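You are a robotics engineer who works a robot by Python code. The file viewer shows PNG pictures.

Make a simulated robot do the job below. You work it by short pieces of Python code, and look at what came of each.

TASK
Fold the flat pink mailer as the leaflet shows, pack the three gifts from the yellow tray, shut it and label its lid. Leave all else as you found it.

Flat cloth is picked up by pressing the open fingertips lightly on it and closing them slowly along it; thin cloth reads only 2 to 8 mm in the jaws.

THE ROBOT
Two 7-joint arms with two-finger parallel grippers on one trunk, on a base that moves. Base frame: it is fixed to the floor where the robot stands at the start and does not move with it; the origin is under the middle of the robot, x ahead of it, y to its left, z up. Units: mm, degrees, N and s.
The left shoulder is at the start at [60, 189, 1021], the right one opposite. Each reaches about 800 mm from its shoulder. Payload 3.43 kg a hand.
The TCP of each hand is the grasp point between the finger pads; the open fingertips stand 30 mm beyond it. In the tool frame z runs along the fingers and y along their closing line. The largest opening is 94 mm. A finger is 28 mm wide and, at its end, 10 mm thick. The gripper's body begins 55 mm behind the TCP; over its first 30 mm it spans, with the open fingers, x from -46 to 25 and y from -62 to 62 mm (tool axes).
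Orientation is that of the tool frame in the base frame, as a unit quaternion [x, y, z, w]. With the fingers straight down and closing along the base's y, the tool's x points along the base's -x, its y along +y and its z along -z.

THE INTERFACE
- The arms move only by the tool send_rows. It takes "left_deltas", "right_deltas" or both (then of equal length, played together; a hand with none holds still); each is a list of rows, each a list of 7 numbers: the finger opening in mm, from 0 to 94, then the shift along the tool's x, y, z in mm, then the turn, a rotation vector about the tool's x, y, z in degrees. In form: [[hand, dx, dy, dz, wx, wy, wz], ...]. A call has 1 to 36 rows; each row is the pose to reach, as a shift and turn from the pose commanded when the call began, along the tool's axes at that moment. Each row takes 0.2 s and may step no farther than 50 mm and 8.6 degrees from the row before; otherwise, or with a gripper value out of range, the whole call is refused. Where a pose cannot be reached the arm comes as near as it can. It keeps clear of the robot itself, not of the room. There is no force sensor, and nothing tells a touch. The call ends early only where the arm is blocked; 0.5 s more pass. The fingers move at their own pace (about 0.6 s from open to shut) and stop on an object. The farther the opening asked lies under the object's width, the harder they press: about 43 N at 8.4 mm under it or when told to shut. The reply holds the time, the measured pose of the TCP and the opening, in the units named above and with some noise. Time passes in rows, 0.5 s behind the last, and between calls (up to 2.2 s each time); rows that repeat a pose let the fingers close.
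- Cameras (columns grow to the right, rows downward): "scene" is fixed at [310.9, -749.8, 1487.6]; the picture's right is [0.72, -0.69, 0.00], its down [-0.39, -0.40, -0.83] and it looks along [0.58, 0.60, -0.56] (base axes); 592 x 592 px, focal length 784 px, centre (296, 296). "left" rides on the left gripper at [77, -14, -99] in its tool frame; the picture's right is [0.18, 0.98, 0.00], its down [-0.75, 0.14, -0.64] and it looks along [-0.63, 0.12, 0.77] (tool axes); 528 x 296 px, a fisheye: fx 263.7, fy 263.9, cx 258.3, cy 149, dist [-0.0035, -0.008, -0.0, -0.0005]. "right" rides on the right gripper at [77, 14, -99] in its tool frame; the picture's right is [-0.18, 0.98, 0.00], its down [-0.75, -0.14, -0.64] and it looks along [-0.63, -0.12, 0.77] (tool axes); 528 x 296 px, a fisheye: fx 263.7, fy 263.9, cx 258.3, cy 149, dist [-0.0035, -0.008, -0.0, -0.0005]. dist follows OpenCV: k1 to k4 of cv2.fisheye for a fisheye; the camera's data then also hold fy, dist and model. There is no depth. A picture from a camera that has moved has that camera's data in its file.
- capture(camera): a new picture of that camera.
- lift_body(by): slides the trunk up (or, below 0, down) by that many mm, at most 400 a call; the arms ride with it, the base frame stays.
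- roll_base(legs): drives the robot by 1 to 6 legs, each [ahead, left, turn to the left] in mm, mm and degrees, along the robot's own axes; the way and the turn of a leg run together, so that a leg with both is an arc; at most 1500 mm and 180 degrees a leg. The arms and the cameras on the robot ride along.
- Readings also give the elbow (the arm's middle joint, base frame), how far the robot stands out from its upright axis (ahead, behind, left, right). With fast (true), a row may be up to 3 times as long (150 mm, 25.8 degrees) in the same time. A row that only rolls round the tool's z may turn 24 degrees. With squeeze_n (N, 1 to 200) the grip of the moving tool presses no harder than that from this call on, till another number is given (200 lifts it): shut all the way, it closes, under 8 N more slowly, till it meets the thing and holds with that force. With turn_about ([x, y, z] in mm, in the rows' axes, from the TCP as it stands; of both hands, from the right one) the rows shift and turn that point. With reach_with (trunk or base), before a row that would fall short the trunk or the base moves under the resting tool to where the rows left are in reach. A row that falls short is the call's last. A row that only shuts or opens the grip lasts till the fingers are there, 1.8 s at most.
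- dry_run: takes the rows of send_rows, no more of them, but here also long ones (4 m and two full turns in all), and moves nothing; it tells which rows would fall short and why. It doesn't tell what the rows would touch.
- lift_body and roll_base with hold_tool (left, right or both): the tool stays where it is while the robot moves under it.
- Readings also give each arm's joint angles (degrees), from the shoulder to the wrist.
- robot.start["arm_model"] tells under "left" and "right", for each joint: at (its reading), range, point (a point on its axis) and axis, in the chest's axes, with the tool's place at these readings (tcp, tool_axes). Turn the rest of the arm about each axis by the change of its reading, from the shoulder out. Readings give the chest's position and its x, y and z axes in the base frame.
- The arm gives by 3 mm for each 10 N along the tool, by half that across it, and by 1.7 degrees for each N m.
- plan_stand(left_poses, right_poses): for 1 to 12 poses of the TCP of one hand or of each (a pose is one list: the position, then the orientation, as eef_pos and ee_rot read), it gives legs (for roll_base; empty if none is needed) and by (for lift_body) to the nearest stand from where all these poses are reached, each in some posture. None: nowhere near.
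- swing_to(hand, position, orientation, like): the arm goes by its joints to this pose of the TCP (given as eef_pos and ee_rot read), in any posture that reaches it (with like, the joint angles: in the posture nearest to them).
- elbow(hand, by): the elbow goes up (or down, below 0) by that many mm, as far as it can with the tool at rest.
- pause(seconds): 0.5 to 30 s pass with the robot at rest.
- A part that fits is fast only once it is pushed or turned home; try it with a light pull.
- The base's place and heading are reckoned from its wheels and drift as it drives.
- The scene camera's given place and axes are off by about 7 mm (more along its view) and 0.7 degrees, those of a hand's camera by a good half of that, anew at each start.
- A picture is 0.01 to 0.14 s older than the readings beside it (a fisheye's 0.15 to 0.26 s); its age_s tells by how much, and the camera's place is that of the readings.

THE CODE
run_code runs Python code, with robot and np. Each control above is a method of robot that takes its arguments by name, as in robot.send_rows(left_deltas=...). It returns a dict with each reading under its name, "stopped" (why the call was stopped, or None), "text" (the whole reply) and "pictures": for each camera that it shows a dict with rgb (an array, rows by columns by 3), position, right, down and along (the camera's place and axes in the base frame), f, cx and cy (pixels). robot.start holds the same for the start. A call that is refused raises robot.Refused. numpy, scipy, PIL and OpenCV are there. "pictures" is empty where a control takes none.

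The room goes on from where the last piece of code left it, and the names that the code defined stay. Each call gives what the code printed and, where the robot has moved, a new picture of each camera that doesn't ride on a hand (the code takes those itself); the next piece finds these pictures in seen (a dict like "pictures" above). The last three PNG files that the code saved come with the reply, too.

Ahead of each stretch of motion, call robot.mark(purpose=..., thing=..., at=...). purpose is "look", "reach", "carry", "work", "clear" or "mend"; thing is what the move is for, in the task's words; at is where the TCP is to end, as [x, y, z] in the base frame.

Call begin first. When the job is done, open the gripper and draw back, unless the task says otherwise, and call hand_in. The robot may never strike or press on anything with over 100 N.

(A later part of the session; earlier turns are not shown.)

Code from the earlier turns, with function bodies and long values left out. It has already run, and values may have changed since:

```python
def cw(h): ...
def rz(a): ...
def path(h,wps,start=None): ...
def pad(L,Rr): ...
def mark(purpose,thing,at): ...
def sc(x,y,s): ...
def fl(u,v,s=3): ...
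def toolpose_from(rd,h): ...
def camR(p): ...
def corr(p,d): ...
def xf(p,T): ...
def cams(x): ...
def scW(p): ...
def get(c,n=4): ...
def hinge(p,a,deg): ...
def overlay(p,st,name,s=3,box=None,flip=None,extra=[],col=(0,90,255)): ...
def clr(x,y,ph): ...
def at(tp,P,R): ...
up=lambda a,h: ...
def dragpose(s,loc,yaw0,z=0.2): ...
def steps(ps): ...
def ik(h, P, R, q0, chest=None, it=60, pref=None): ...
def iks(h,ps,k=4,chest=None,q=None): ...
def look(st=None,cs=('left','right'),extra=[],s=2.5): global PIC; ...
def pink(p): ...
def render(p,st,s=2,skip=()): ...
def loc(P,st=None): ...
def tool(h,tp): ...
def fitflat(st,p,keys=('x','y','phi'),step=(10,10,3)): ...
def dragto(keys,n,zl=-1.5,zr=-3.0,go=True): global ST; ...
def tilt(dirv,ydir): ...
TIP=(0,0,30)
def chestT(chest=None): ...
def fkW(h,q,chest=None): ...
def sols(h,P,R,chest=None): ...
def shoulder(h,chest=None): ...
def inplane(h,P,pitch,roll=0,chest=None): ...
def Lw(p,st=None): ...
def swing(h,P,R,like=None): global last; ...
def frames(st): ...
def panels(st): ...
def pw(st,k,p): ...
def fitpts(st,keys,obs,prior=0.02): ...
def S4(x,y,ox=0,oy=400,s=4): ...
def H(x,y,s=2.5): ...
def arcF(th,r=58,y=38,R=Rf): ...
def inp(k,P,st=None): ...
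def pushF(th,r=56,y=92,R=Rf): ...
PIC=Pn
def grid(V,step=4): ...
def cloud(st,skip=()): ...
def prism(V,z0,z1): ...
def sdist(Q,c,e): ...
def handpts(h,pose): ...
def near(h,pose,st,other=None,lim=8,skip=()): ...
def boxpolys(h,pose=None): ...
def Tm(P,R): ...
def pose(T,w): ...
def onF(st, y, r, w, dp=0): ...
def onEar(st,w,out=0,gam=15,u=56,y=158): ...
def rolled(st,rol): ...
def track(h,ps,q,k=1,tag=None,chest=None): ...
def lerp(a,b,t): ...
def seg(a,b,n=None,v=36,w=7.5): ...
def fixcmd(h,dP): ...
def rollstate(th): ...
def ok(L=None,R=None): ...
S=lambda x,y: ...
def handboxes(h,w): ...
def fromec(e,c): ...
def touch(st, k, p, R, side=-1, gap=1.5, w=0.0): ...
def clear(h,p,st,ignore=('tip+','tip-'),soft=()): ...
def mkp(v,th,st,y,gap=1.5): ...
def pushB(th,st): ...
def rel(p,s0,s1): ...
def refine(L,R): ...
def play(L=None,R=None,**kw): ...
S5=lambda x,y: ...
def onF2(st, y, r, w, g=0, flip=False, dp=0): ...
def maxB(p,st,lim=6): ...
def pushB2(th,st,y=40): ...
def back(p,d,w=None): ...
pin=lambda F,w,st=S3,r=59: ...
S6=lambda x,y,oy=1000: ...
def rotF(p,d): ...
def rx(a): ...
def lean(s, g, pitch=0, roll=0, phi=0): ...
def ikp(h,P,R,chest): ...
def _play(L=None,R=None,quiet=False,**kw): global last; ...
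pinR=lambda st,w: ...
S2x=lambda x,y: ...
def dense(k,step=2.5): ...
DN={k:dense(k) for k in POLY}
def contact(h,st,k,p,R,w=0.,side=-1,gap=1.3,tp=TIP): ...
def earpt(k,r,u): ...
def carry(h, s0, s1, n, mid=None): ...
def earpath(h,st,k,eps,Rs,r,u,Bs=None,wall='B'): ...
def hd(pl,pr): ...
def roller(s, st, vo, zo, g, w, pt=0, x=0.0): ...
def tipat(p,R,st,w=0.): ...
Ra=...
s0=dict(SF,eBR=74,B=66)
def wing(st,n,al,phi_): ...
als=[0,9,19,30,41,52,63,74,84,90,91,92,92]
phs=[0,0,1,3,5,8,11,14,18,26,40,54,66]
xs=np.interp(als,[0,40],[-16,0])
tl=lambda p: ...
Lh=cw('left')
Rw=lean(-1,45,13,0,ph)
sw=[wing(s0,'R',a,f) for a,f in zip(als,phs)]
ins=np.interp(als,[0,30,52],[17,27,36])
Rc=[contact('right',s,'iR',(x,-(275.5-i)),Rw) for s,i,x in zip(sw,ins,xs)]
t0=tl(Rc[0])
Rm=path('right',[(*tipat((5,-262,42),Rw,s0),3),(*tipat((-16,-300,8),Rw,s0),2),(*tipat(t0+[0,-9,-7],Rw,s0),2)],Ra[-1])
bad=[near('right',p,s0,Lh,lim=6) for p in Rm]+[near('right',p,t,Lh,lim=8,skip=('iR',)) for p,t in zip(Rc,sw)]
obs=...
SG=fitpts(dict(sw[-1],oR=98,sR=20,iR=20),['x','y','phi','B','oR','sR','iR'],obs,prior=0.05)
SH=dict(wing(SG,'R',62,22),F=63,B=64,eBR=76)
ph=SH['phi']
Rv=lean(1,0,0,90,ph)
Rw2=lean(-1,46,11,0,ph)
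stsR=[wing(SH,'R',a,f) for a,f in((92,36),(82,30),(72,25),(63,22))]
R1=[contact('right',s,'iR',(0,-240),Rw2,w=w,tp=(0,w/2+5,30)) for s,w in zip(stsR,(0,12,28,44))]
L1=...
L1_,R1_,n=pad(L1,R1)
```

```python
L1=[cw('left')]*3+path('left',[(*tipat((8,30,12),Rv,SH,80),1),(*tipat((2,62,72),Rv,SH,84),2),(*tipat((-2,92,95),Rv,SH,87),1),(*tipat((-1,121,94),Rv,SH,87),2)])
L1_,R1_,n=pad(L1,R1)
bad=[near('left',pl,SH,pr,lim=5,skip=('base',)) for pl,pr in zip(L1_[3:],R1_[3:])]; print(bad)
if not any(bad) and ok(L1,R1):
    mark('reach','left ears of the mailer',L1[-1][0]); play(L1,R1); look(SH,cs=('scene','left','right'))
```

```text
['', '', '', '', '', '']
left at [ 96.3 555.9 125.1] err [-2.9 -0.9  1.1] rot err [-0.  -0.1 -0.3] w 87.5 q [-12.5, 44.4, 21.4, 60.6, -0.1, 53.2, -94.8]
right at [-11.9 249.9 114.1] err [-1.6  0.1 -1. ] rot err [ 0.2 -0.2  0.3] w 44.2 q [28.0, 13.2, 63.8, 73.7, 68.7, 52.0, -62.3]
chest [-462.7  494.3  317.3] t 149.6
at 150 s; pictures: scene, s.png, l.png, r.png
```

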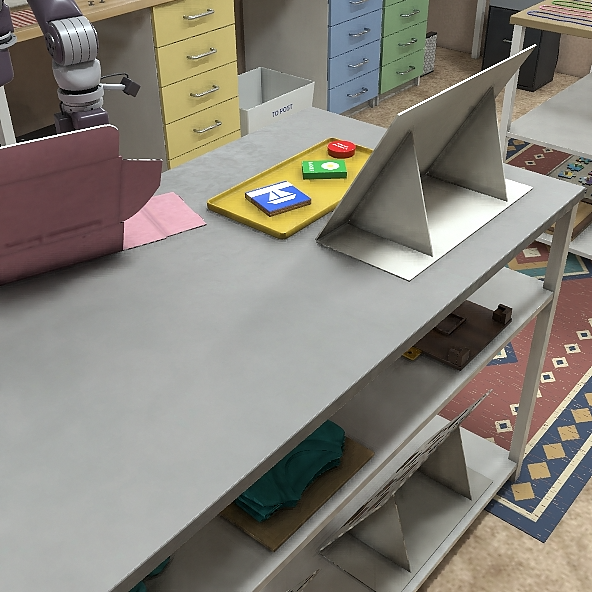

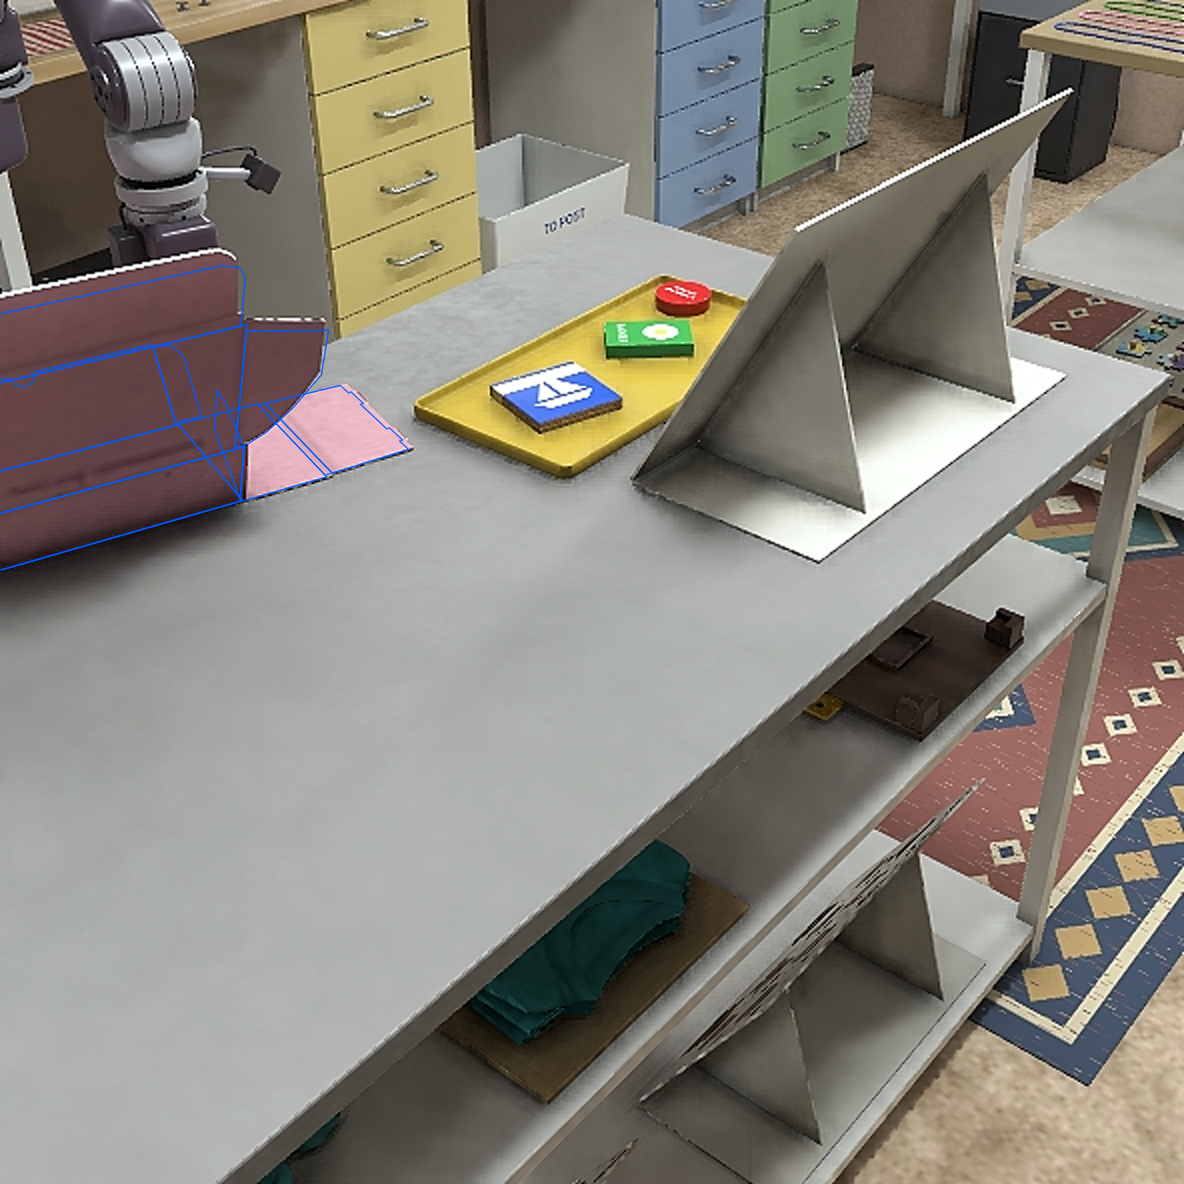

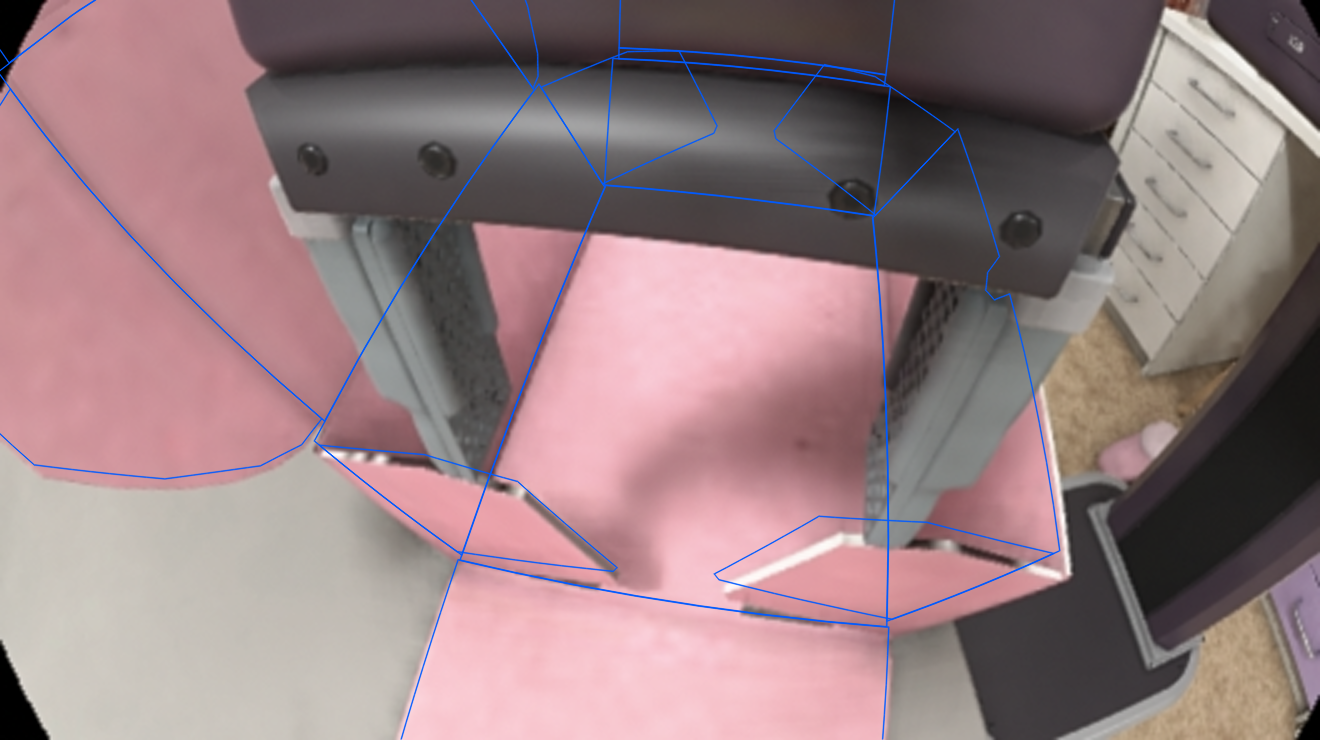

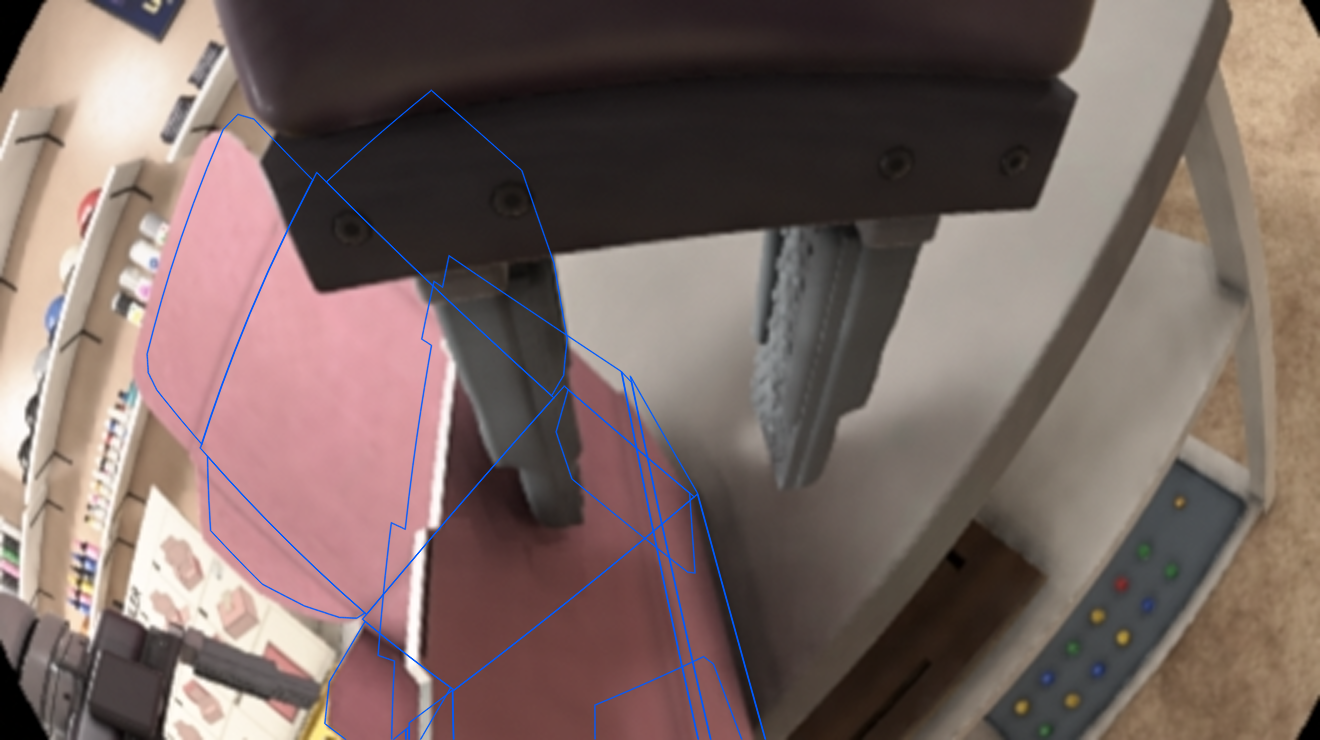

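```python
obs=[('scene','tuck',(374,94),S2x(232,252)),('scene','dL',(278,175),S2x(324,320)),('scene','iL',(73,275.5),S2x(413,449)),('scene','iL',(-73,275.5),S2x(345,385)),
('left','eBL',(135,191.5),H(522,491)),('left','eBL',(83,190),H(617,577)),('left','B',(153.7,116.2),H(318,453)),('left','eFL',(-135,191.5),H(842,538)),('left','eFL',(-83,190),H(724,591)),('left','F',(-153.7,116.2),H(1070,576)),
('left','base',(-55,112.3),H(832,623)),('left','base',(-28,112.3),H(742,608)),('left','base',(28,112.3),H(601,586)),
('right','iR',(-28,-278.5),H(418,532)),('right','iR',(-55,-278.5),H(408,665)),('right','iR',(28,-275.5),H(451,362)),('right','oR',(79.5,-194.5),H(624,392))]
SI=fitpts(dict(SH,sR=6,iR=8),['x','y','phi','B','F','eFL','eBL','oR','iR'],obs,prior=0.05); ph=SI['phi']; Rv=lean(1,0,0,90,ph)
print('L tip',loc(tool('left',TIP),SI))
def eartop(st,k,x0,x1):
    T=frames(st)[k]; Q=DN[k]@T[:3,:3].T+T[:3,3]; Ql=np.array([loc(q,st) for q in Q[:130]]); m=(Ql[:,0]>=x0)&(Ql[:,0]<=x1); i=np.argmax(np.where(m,Ql[:,2],-9)); return Ql[i]
for b in (SI['F'],SI['B'],70,76,82,87,91):
    s=dict(SI,F=b,B=b); a=loc(pw(s,'eFL',earpt('eFL',62,63)),s); c=loc(pw(s,'eBL',earpt('eBL',62,63)),s)
    print(b,a.round(1),c.round(1),eartop(s,'eFL',a[0]-4,a[0]+4).round(1),eartop(s,'eBL',c[0]-4,c[0]+4).round(1))
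look(SI,cs=('left',))
```

```text
{'x': 60.9, 'y': 448.0, 'phi': -19.5, 'z': 1.8, 'F': 59.8, 'rol': 0, 'pit': 0, 'B': 65.9, 'lid': -1.9, 'oL': 0, 'oR': 61.6, 'eBR': 76, 'dR': 0, 'eBL': 87.1, 'eFL': 86.1, 'eFR': 76.6, 'sR': 6, 'iR': 7.9} res [1.1 2.7 0.5 1.  3.6 2.2 1.4 0.2 0.5 0.6 3.  3.3 3.2 1.8 2.  8.3 0.6]
L tip [ -2.6 113.6  95.1]
59.8 [-55.6 120.5  87. ] [ 55.6 119.4  87. ] [-53.  120.7  87.4] [ 53.  119.6  87.4]
65.9 [-46.7 120.5  84.1] [ 46.6 119.4  84.1] [-49.5 120.4  84.4] [ 49.5 119.3  84.4]
70 [-40.9 120.5  81.6] [ 40.8 119.4  81.6] [-43.7 120.4  82.1] [ 43.6 119.3  82.1]
76 [-32.8 120.5  77.2] [ 32.7 119.4  77.2] [-35.5 120.4  78. ] [ 35.4 119.3  78. ]
82 [-25.1 120.5  71.9] [ 25.1 119.4  72. ] [-27.8 120.4  73. ] [ 27.7 119.3  73. ]
87 [-19.2 120.5  67. ] [ 19.2 119.4  67. ] [-21.7 120.4  68.3] [ 21.7 119.3  68.3]
91 [-14.8 120.5  62.7] [ 14.8 119.4  62.7] [-17.2 120.4  64.2] [ 17.2 119.3  64.2]
at 150 s; pictures: l.png
```

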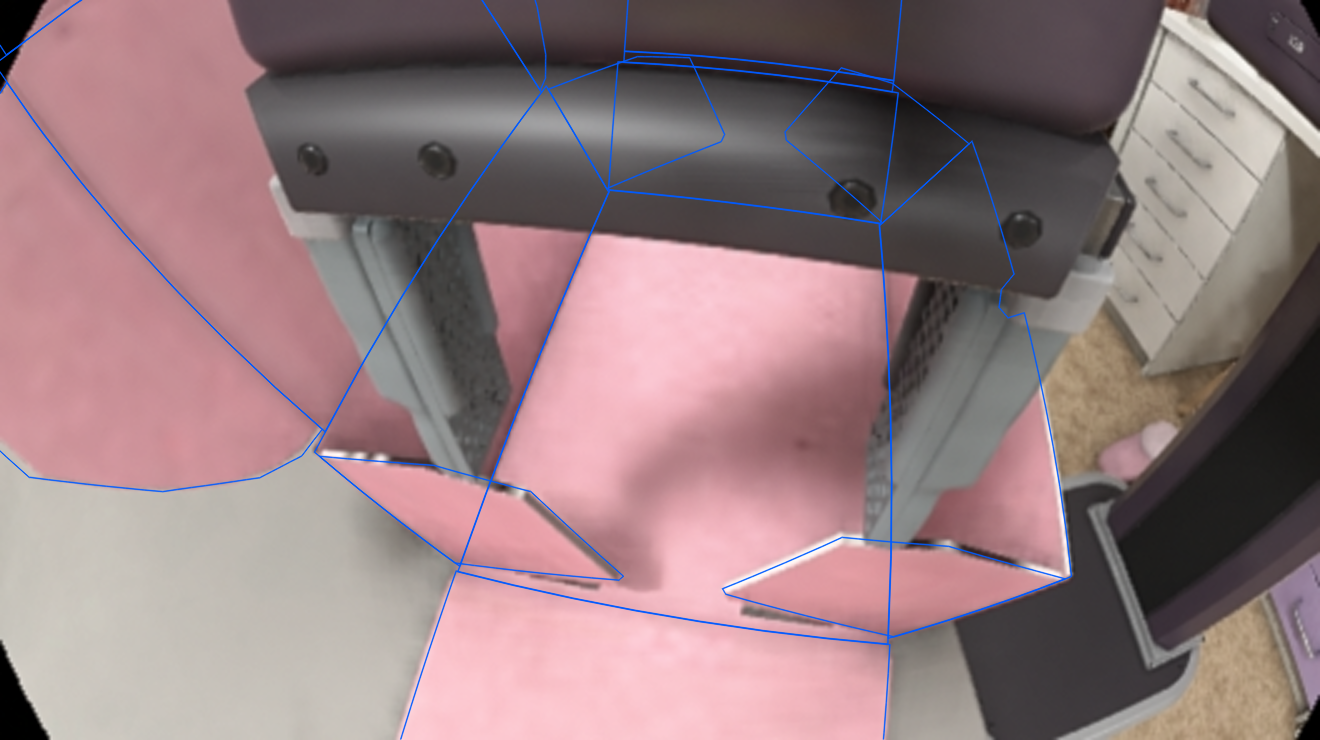

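```python
def c1pt(b): 
    s=dict(SI,B=b); return loc(pw(s,'eBL',earpt('eBL',60.5,66)),s)
bs=[66,69,72,75,78,81,84,87,89.5,91]
rows=[((-3,120,90),92),((-3,120,85.5),92),((-1,120,82.5),87)]
for i,b in enumerate(bs):
    c=c1pt(b); cn=c1pt(bs[min(i+1,len(bs)-1)]); rows.append(((1,120,cn[2]-1.2-(1.0 if i>=len(bs)-2 else 0)),2*(c[0]-2)))
print([(round(p[2],1),round(w,1)) for p,w in rows])
L1=[tipat(p,Rv,SI,w) for p,w in rows]
if ok(L1):
    mark('work','front and back walls of the mailer',L1[-1][0]); play(L1); SJ=dict(SI,F=90,B=90,eFR=88,eBR=88); look(SJ,cs=('scene','left','right'))
```

```text
[(90, 92), (85.5, 92), (82.5, 87), (np.float64(80.7), np.float64(82.3)), (np.float64(78.5), np.float64(73.8)), (np.float64(76.1), np.float64(65.5)), (np.float64(73.5), np.float64(57.5)), (np.float64(70.7), np.float64(49.7)), (np.float64(67.7), np.float64(42.2)), (np.float64(64.5), np.float64(35.0)), (np.float64(61.7), np.float64(28.2)), (np.float64(58.9), np.float64(22.7)), (np.float64(58.9), np.float64(19.6))]
left at [100.9 559.1  99. ] err [-1.  -1.7 10.1] rot err [ 0.3 -1.  -0.1] w 21.0 q [-12.0, 48.0, 21.8, 58.7, -0.6, 50.6, -95.5]
right at [-11.4 250.2 115.9] err [-1.   0.4  0.8] rot err [ 0.2 -0.2  0.3] w 44.2 q [28.0, 13.5, 63.7, 73.5, 68.7, 52.0, -62.3]
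chest [-465.1  493.8  316.5] t 152.3
at 152 s; pictures: scene, s.png, l.png, r.png
```

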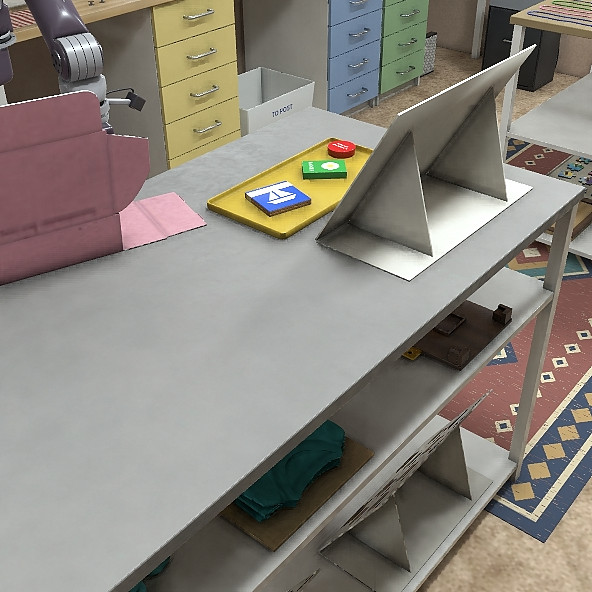

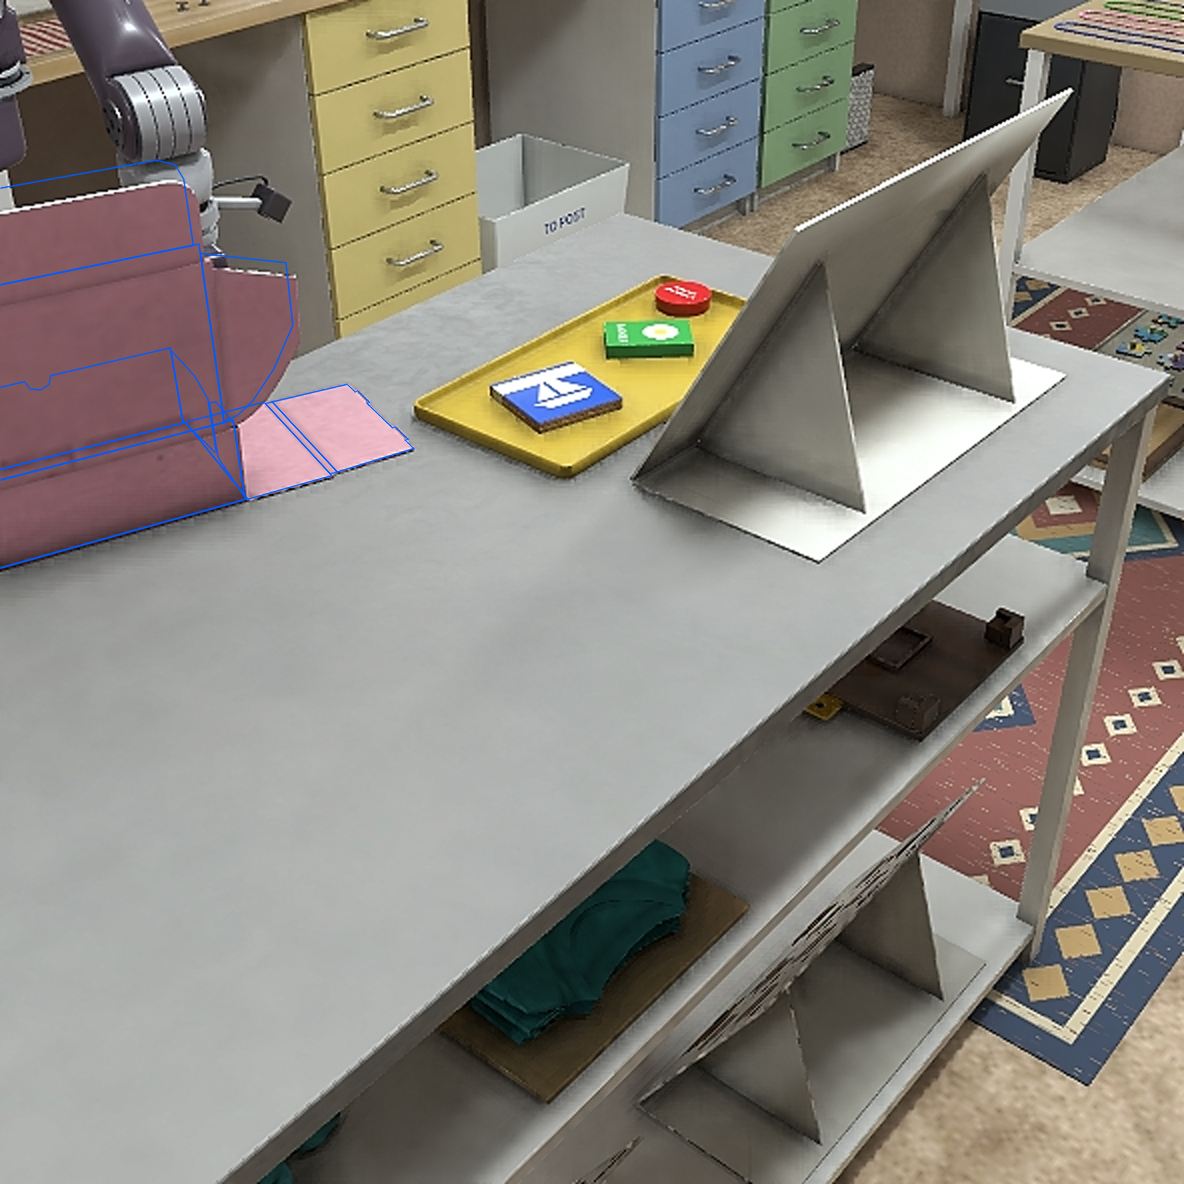

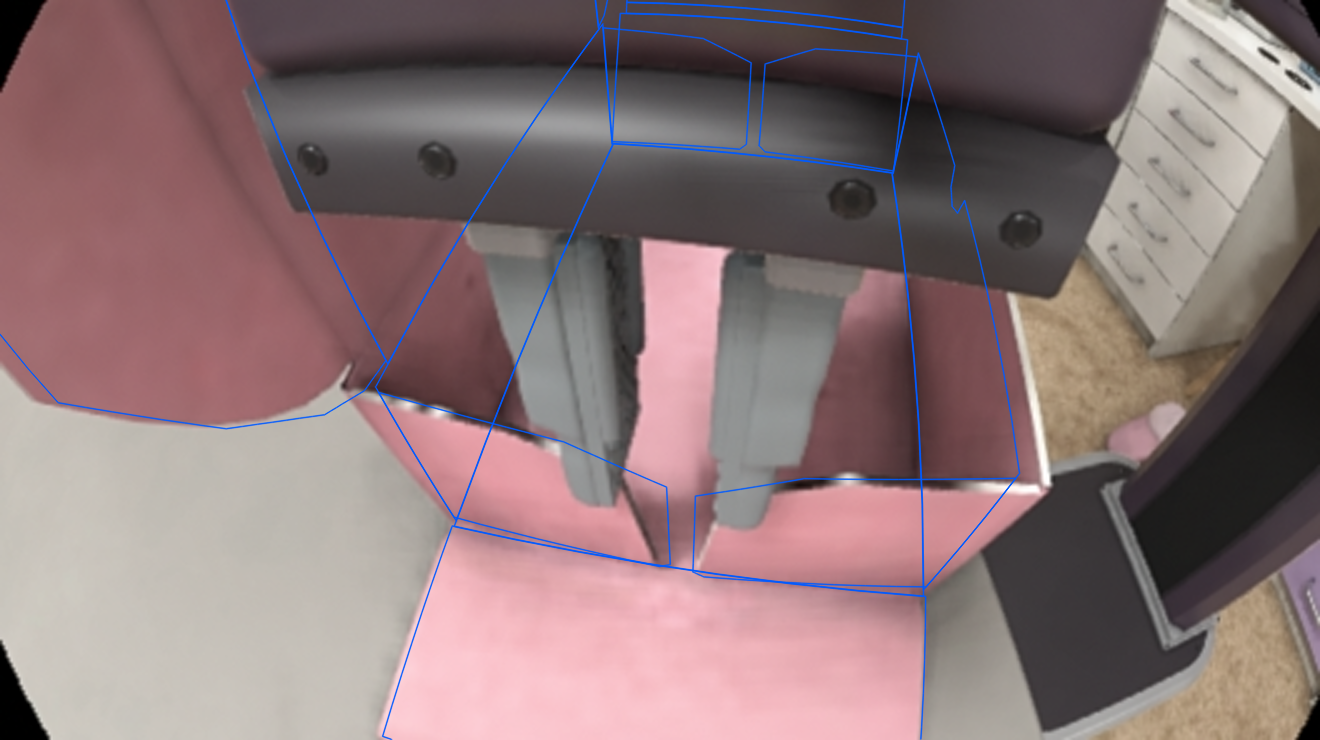

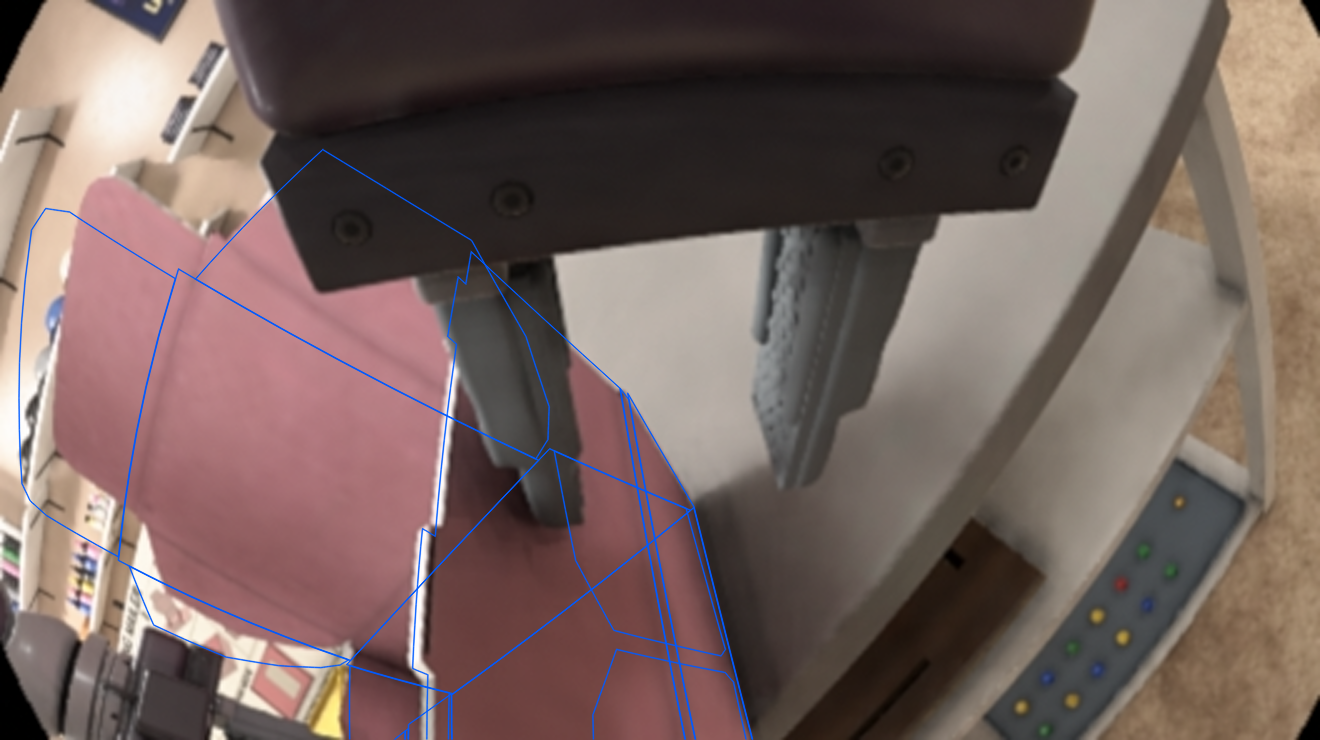

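```python
obs=[('scene','tuck',(374,94),S2x(184,182)),('scene','dL',(278,175),S2x(297,277)),('scene','iL',(73,275.5),S2x(413,449)),('scene','iL',(-73,275.5),S2x(346,385)),
('left','B',(153.7,116.2),H(345,386)),('left','F',(-153.7,116.2),H(1048,488)),('left','eFL',(-83,190),H(697,571)),('left','eBL',(83,190),H(656,564)),('left','oL',(79.5,194.5),H(384,738)),('left','base',(-78.75,118),H(922,595)),('left','base',(78.75,118),H(452,523)),
('right','iR',(-28,-278.5),H(420,533)),('right','iR',(-55,-278.5),H(410,665)),('right','iR',(28,-275.5),H(453,362)),('right','oR',(79.5,-194.5),H(627,394)),('right','lid',(307.5,-106),H(207,238))]
SJ=fitpts(dict(SJ,F=83,B=83),['x','y','phi','B','lid','F','eFL','eBL','oR','iR'],obs,prior=0.05)
print('L tip',loc(tool('left',TIP),SJ))
overlay(PIC['left'],SJ,'l.png',s=6,box=(1100,800,2200,1500)); overlay(PIC['left'],None,'l2.png',s=6,box=(1100,800,2200,1500))
```

```text
{'x': 61.6, 'y': 448.5, 'phi': -19.6, 'z': 1.8, 'F': 83.4, 'rol': 0, 'pit': 0, 'B': 82.9, 'lid': -1.5, 'oL': 0, 'oR': 61.2, 'eBR': 88, 'dR': 0, 'eBL': 84.9, 'eFL': 85.0, 'eFR': 88, 'sR': 6, 'iR': 9.2} res [1.2 1.2 0.8 1.  0.5 3.2 0.7 0.2 1.5 0.7 1.3 0.8 2.1 6.  0.5 1.7]
L tip [  0.4 117.7  69. ]
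at 152 s; pictures: l.png, l2.png
```

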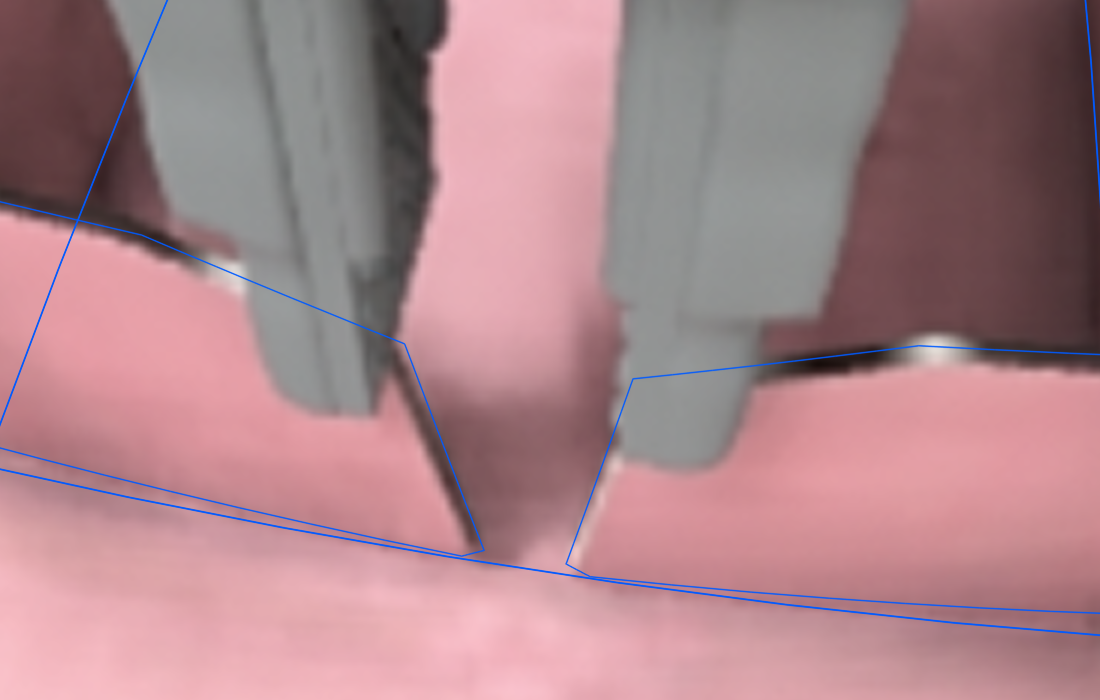

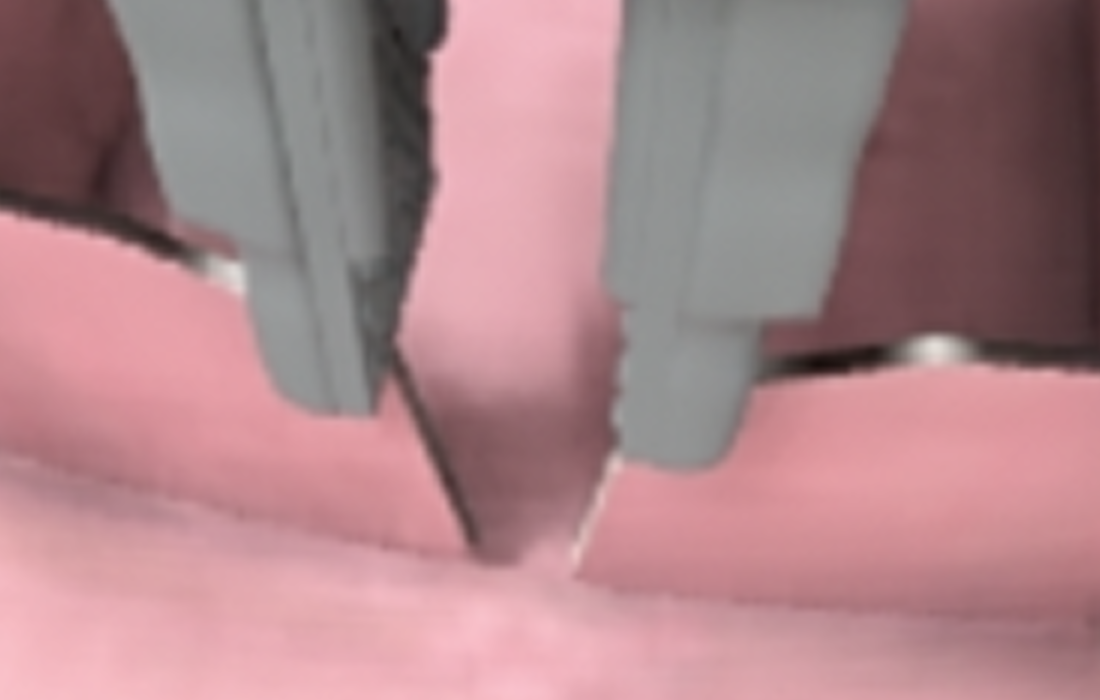

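```python
def rollpose(h,st,zo,g,w,pt=0,x=0.,vo=120.3):
    s=1 if h=='left' else -1; R=lean(s,g,pt,0,st['phi'])
    Rl=rz(-st['phi'])@R; C=np.array([(a,s*w/2,30) for a in(-12,12)]); off=(C@Rl.T)[:,1]*s; mid=(Rl@np.array([0,s*w/2,30]))[1]*s
    return roller(s,st,vo+(mid-off.min()),zo,g,w,pt,x)
def rollphi(h,st,p,al=90):
    s=1 if h=='left' else -1; n='L' if s>0 else 'R'; HB=handboxes(h,p[2]); sg='-' if s>0 else '+'
    for f in np.arange(200,0,-1.):
        T=frames(wing(st,n,al,f))['i'+n]; Q=DN['i'+n]@T[:3,:3].T+T[:3,3]; Qt=(Q-p[0])@p[1]
        d=np.minimum(sdist(Qt,*HB['tip'+sg]),sdist(Qt,*HB['fin'+sg]))
        if d.min()<1.3: return f,round(abs(DN['i'+n][d.argmin(),1])-201)
    return None
KR=[(72,46,44,9),(68,41,45,6),(64,35,46,3),(60,29,46,0),(56,22,45,0),(52,15,43,0),(48,9,40,0),(45,4,34,0),(44,0,26,0)]
Rk=[rollpose('right',SJ,*k) for k in KR]
for k,p in zip(KR,Rk):
    f,d=rollphi('right',SJ,p); print(k,f,d,near('right',p,wing(SJ,'R',90,f),cw('left'),lim=6))
stsR=[wing(SJ,'R',a,f) for a,f in((71,19),(80,25),(87,35))]
Rp=[contact('right',s,'iR',(0,-238),lean(-1,46,10,0,SJ['phi']),w=44,tp=(0,27,30)) for s in stsR]
print([loc(p[0],SJ).round().tolist() for p in [cw('right')]+Rp+Rk]); iks('right',Rp+Rk,3); print(ok(None,Rp+Rk))
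```

```text
(72, 46, 44, 9) 56.0 32 tip-/eFR:3 tip-/oR:2 tip+/iR:1
(68, 41, 45, 6) 67.0 32 tip-/eFR:1 tip-/eBR:4 tip-/oR:2 tip+/iR:2
(64, 35, 46, 3) 79.0 32 tip-/eFR:2 tip-/eBR:2 tip-/oR:2 tip+/iR:1
(60, 29, 46, 0) 91.0 35 tip-/eFR:1 tip-/eBR:2 tip-/oR:2 tip+/iR:1
(56, 22, 45, 0) 105.0 35 tip-/eFR:1 tip-/eBR:2 tip-/oR:2 tip+/iR:1
(52, 15, 43, 0) 118.0 38 tip-/eFR:1 tip-/eBR:1 tip-/oR:2 tip+/iR:1
(48, 9, 40, 0) 130.0 40 tip-/eFR:1 tip-/eBR:1 tip-/oR:2 tip+/iR:0
(45, 4, 34, 0) 142.0 42 tip-/eFR:1 tip-/eBR:1 tip-/oR:2 fin-/oR:4 tip-/sR:5 fin-/sR:4 tip+/iR:0
(44, 0, 26, 0) 154.0 40 tip-/eFR:1 fin-/eFR:6 tip-/eBR:1 fin-/eBR:6 tip-/oR:2 fin-/oR:2 tip-/sR:4 fin-/sR:2 tip+/iR:1
[[-1.0, -211.0, 115.0], [-5.0, -190.0, 118.0], [-5.0, -167.0, 121.0], [-5.0, -145.0, 119.0], [-5.0, -128.0, 108.0], [-3.0, -124.0, 105.0], [-2.0, -119.0, 102.0], [0.0, -115.0, 97.0], [0.0, -111.0, 92.0], [-0.0, -107.0, 87.0], [0.0, -105.0, 81.0], [0.0, -105.0, 76.0], [0.0, -107.0, 74.0]]
right 2 [  8. 314. 119.] [ 17.  31.  28. 102.  86.  45. -74.] 0.0
right 5 [ 20. 337. 102.] [  9.  37.  19.  99.  70.  37. -53.] 0.0
right 8 [ 26. 347.  87.] [-1. 38. 19. 92. 30. 29. -7.] 0.0
right 11 [ 26. 347.  74.] [-7. 40. 22. 84. -0. 34. 25.] 0.0
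True
at 152 s; pictures: scene
```

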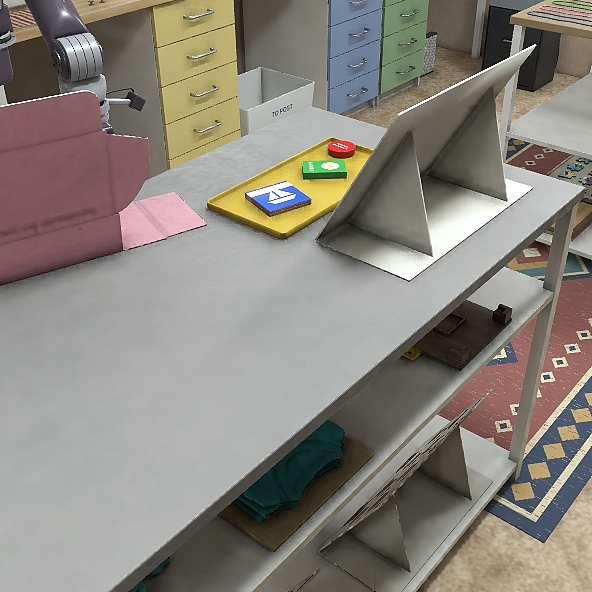

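```python
mark('work','right side wall of the mailer',Rk[1][0]); play(None,Rp+Rk[:2]); SK=wing(SJ,'R',92,62); look(SK,cs=('left','right'))
```

```text
left at [100.9 561.   98.5] err [-1.   0.2  9.6] rot err [ 0.4 -0.5 -0.2] w 17.7 q [-12.1, 48.4, 21.7, 58.4, -0.6, 51.0, -95.7]
right at [ 16.6 335.4 106.2] err [-0.5  2.4  0.9] rot err [ 0.3 -0.2  0.2] w 44.9 q [12.1, 15.5, 60.3, 73.6, 69.9, 43.2, -51.0]
chest [-465.3  493.8  316.4] t 153.9
at 154 s; pictures: scene, l.png, r.png
```

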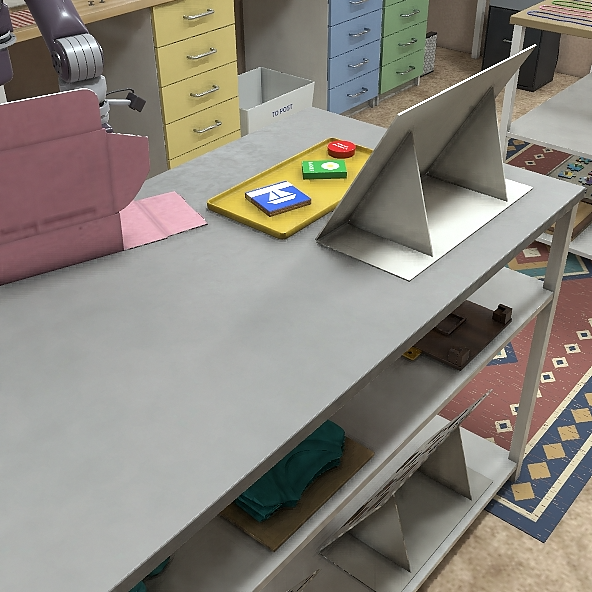

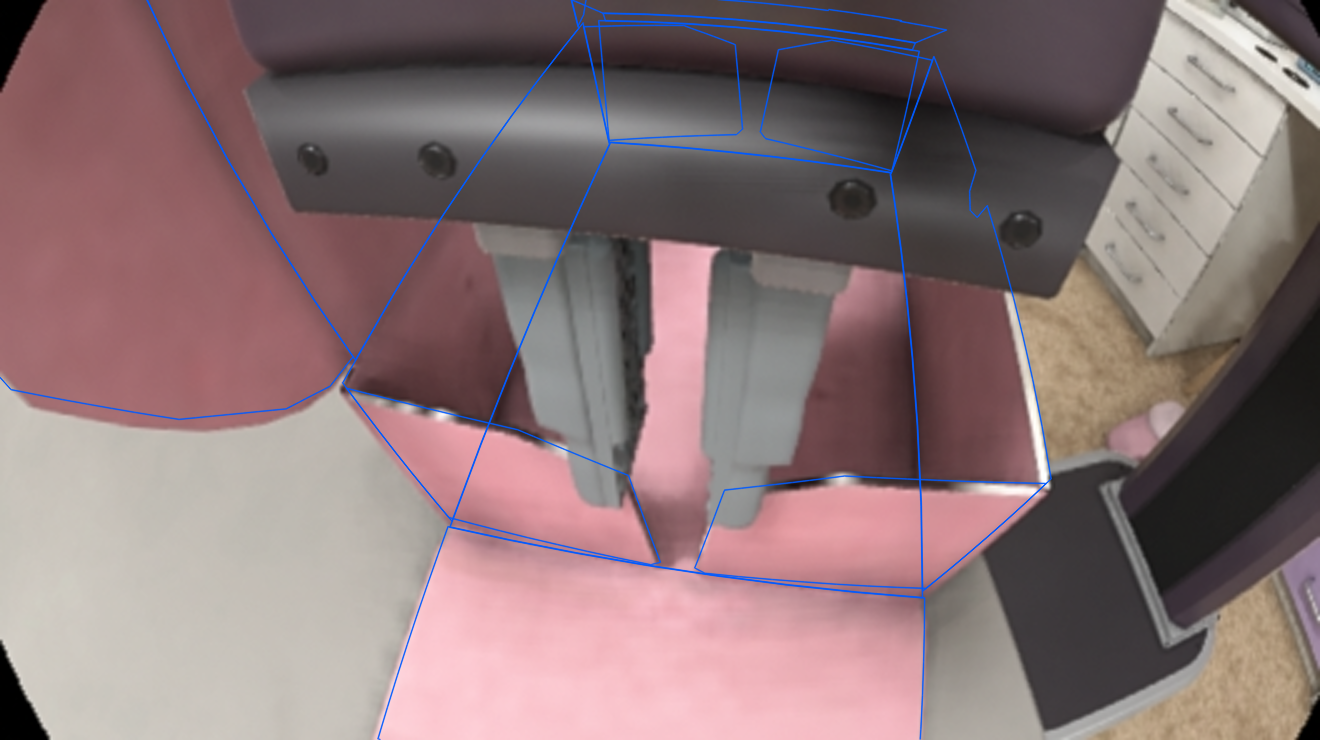

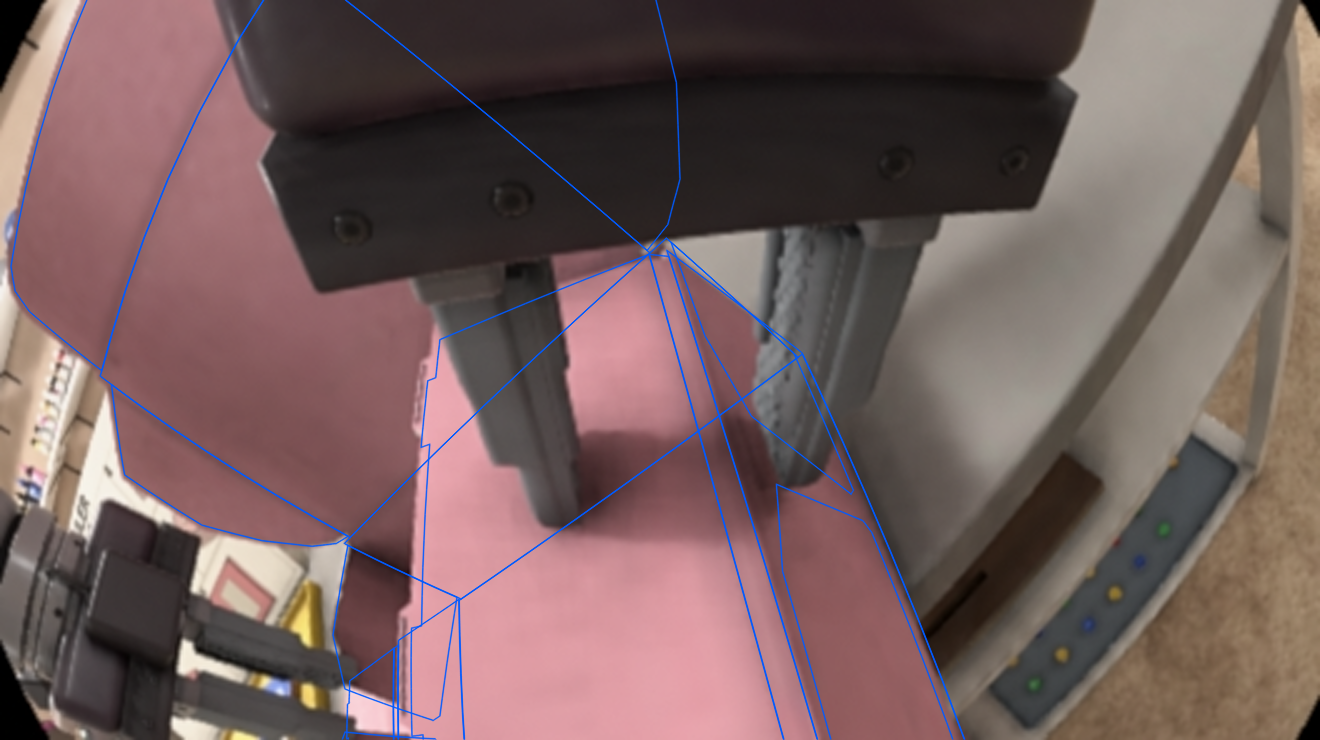

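```python
Lc=cw('left'); L1=[(Lc[0]+[0,0,4],Lc[1],Lc[2])]
mark('work','right inner wall of the mailer',Rk[-1][0]); play(L1,Rk[2:]); SK=wing(SJ,'R',90,154); look(SK,cs=('left','right'))
```

```text
left at [100.9 561.5  98.8] err [-1.   0.7  5.9] rot err [ 0.2 -0.5 -0.3] w 17.7 q [-12.1, 47.9, 21.8, 58.8, -0.5, 50.9, -95.8]
right at [ 26.5 349.6  77.7] err [0.9 2.2 3.7] rot err [ 0.6 -0.5 -0.1] w 26.0 q [-7.4, 33.0, 34.6, 75.7, 0.9, 36.1, 24.6]
chest [-463.4  496.6  316.8] t 155.8
at 156 s; pictures: scene, l.png, r.png
```

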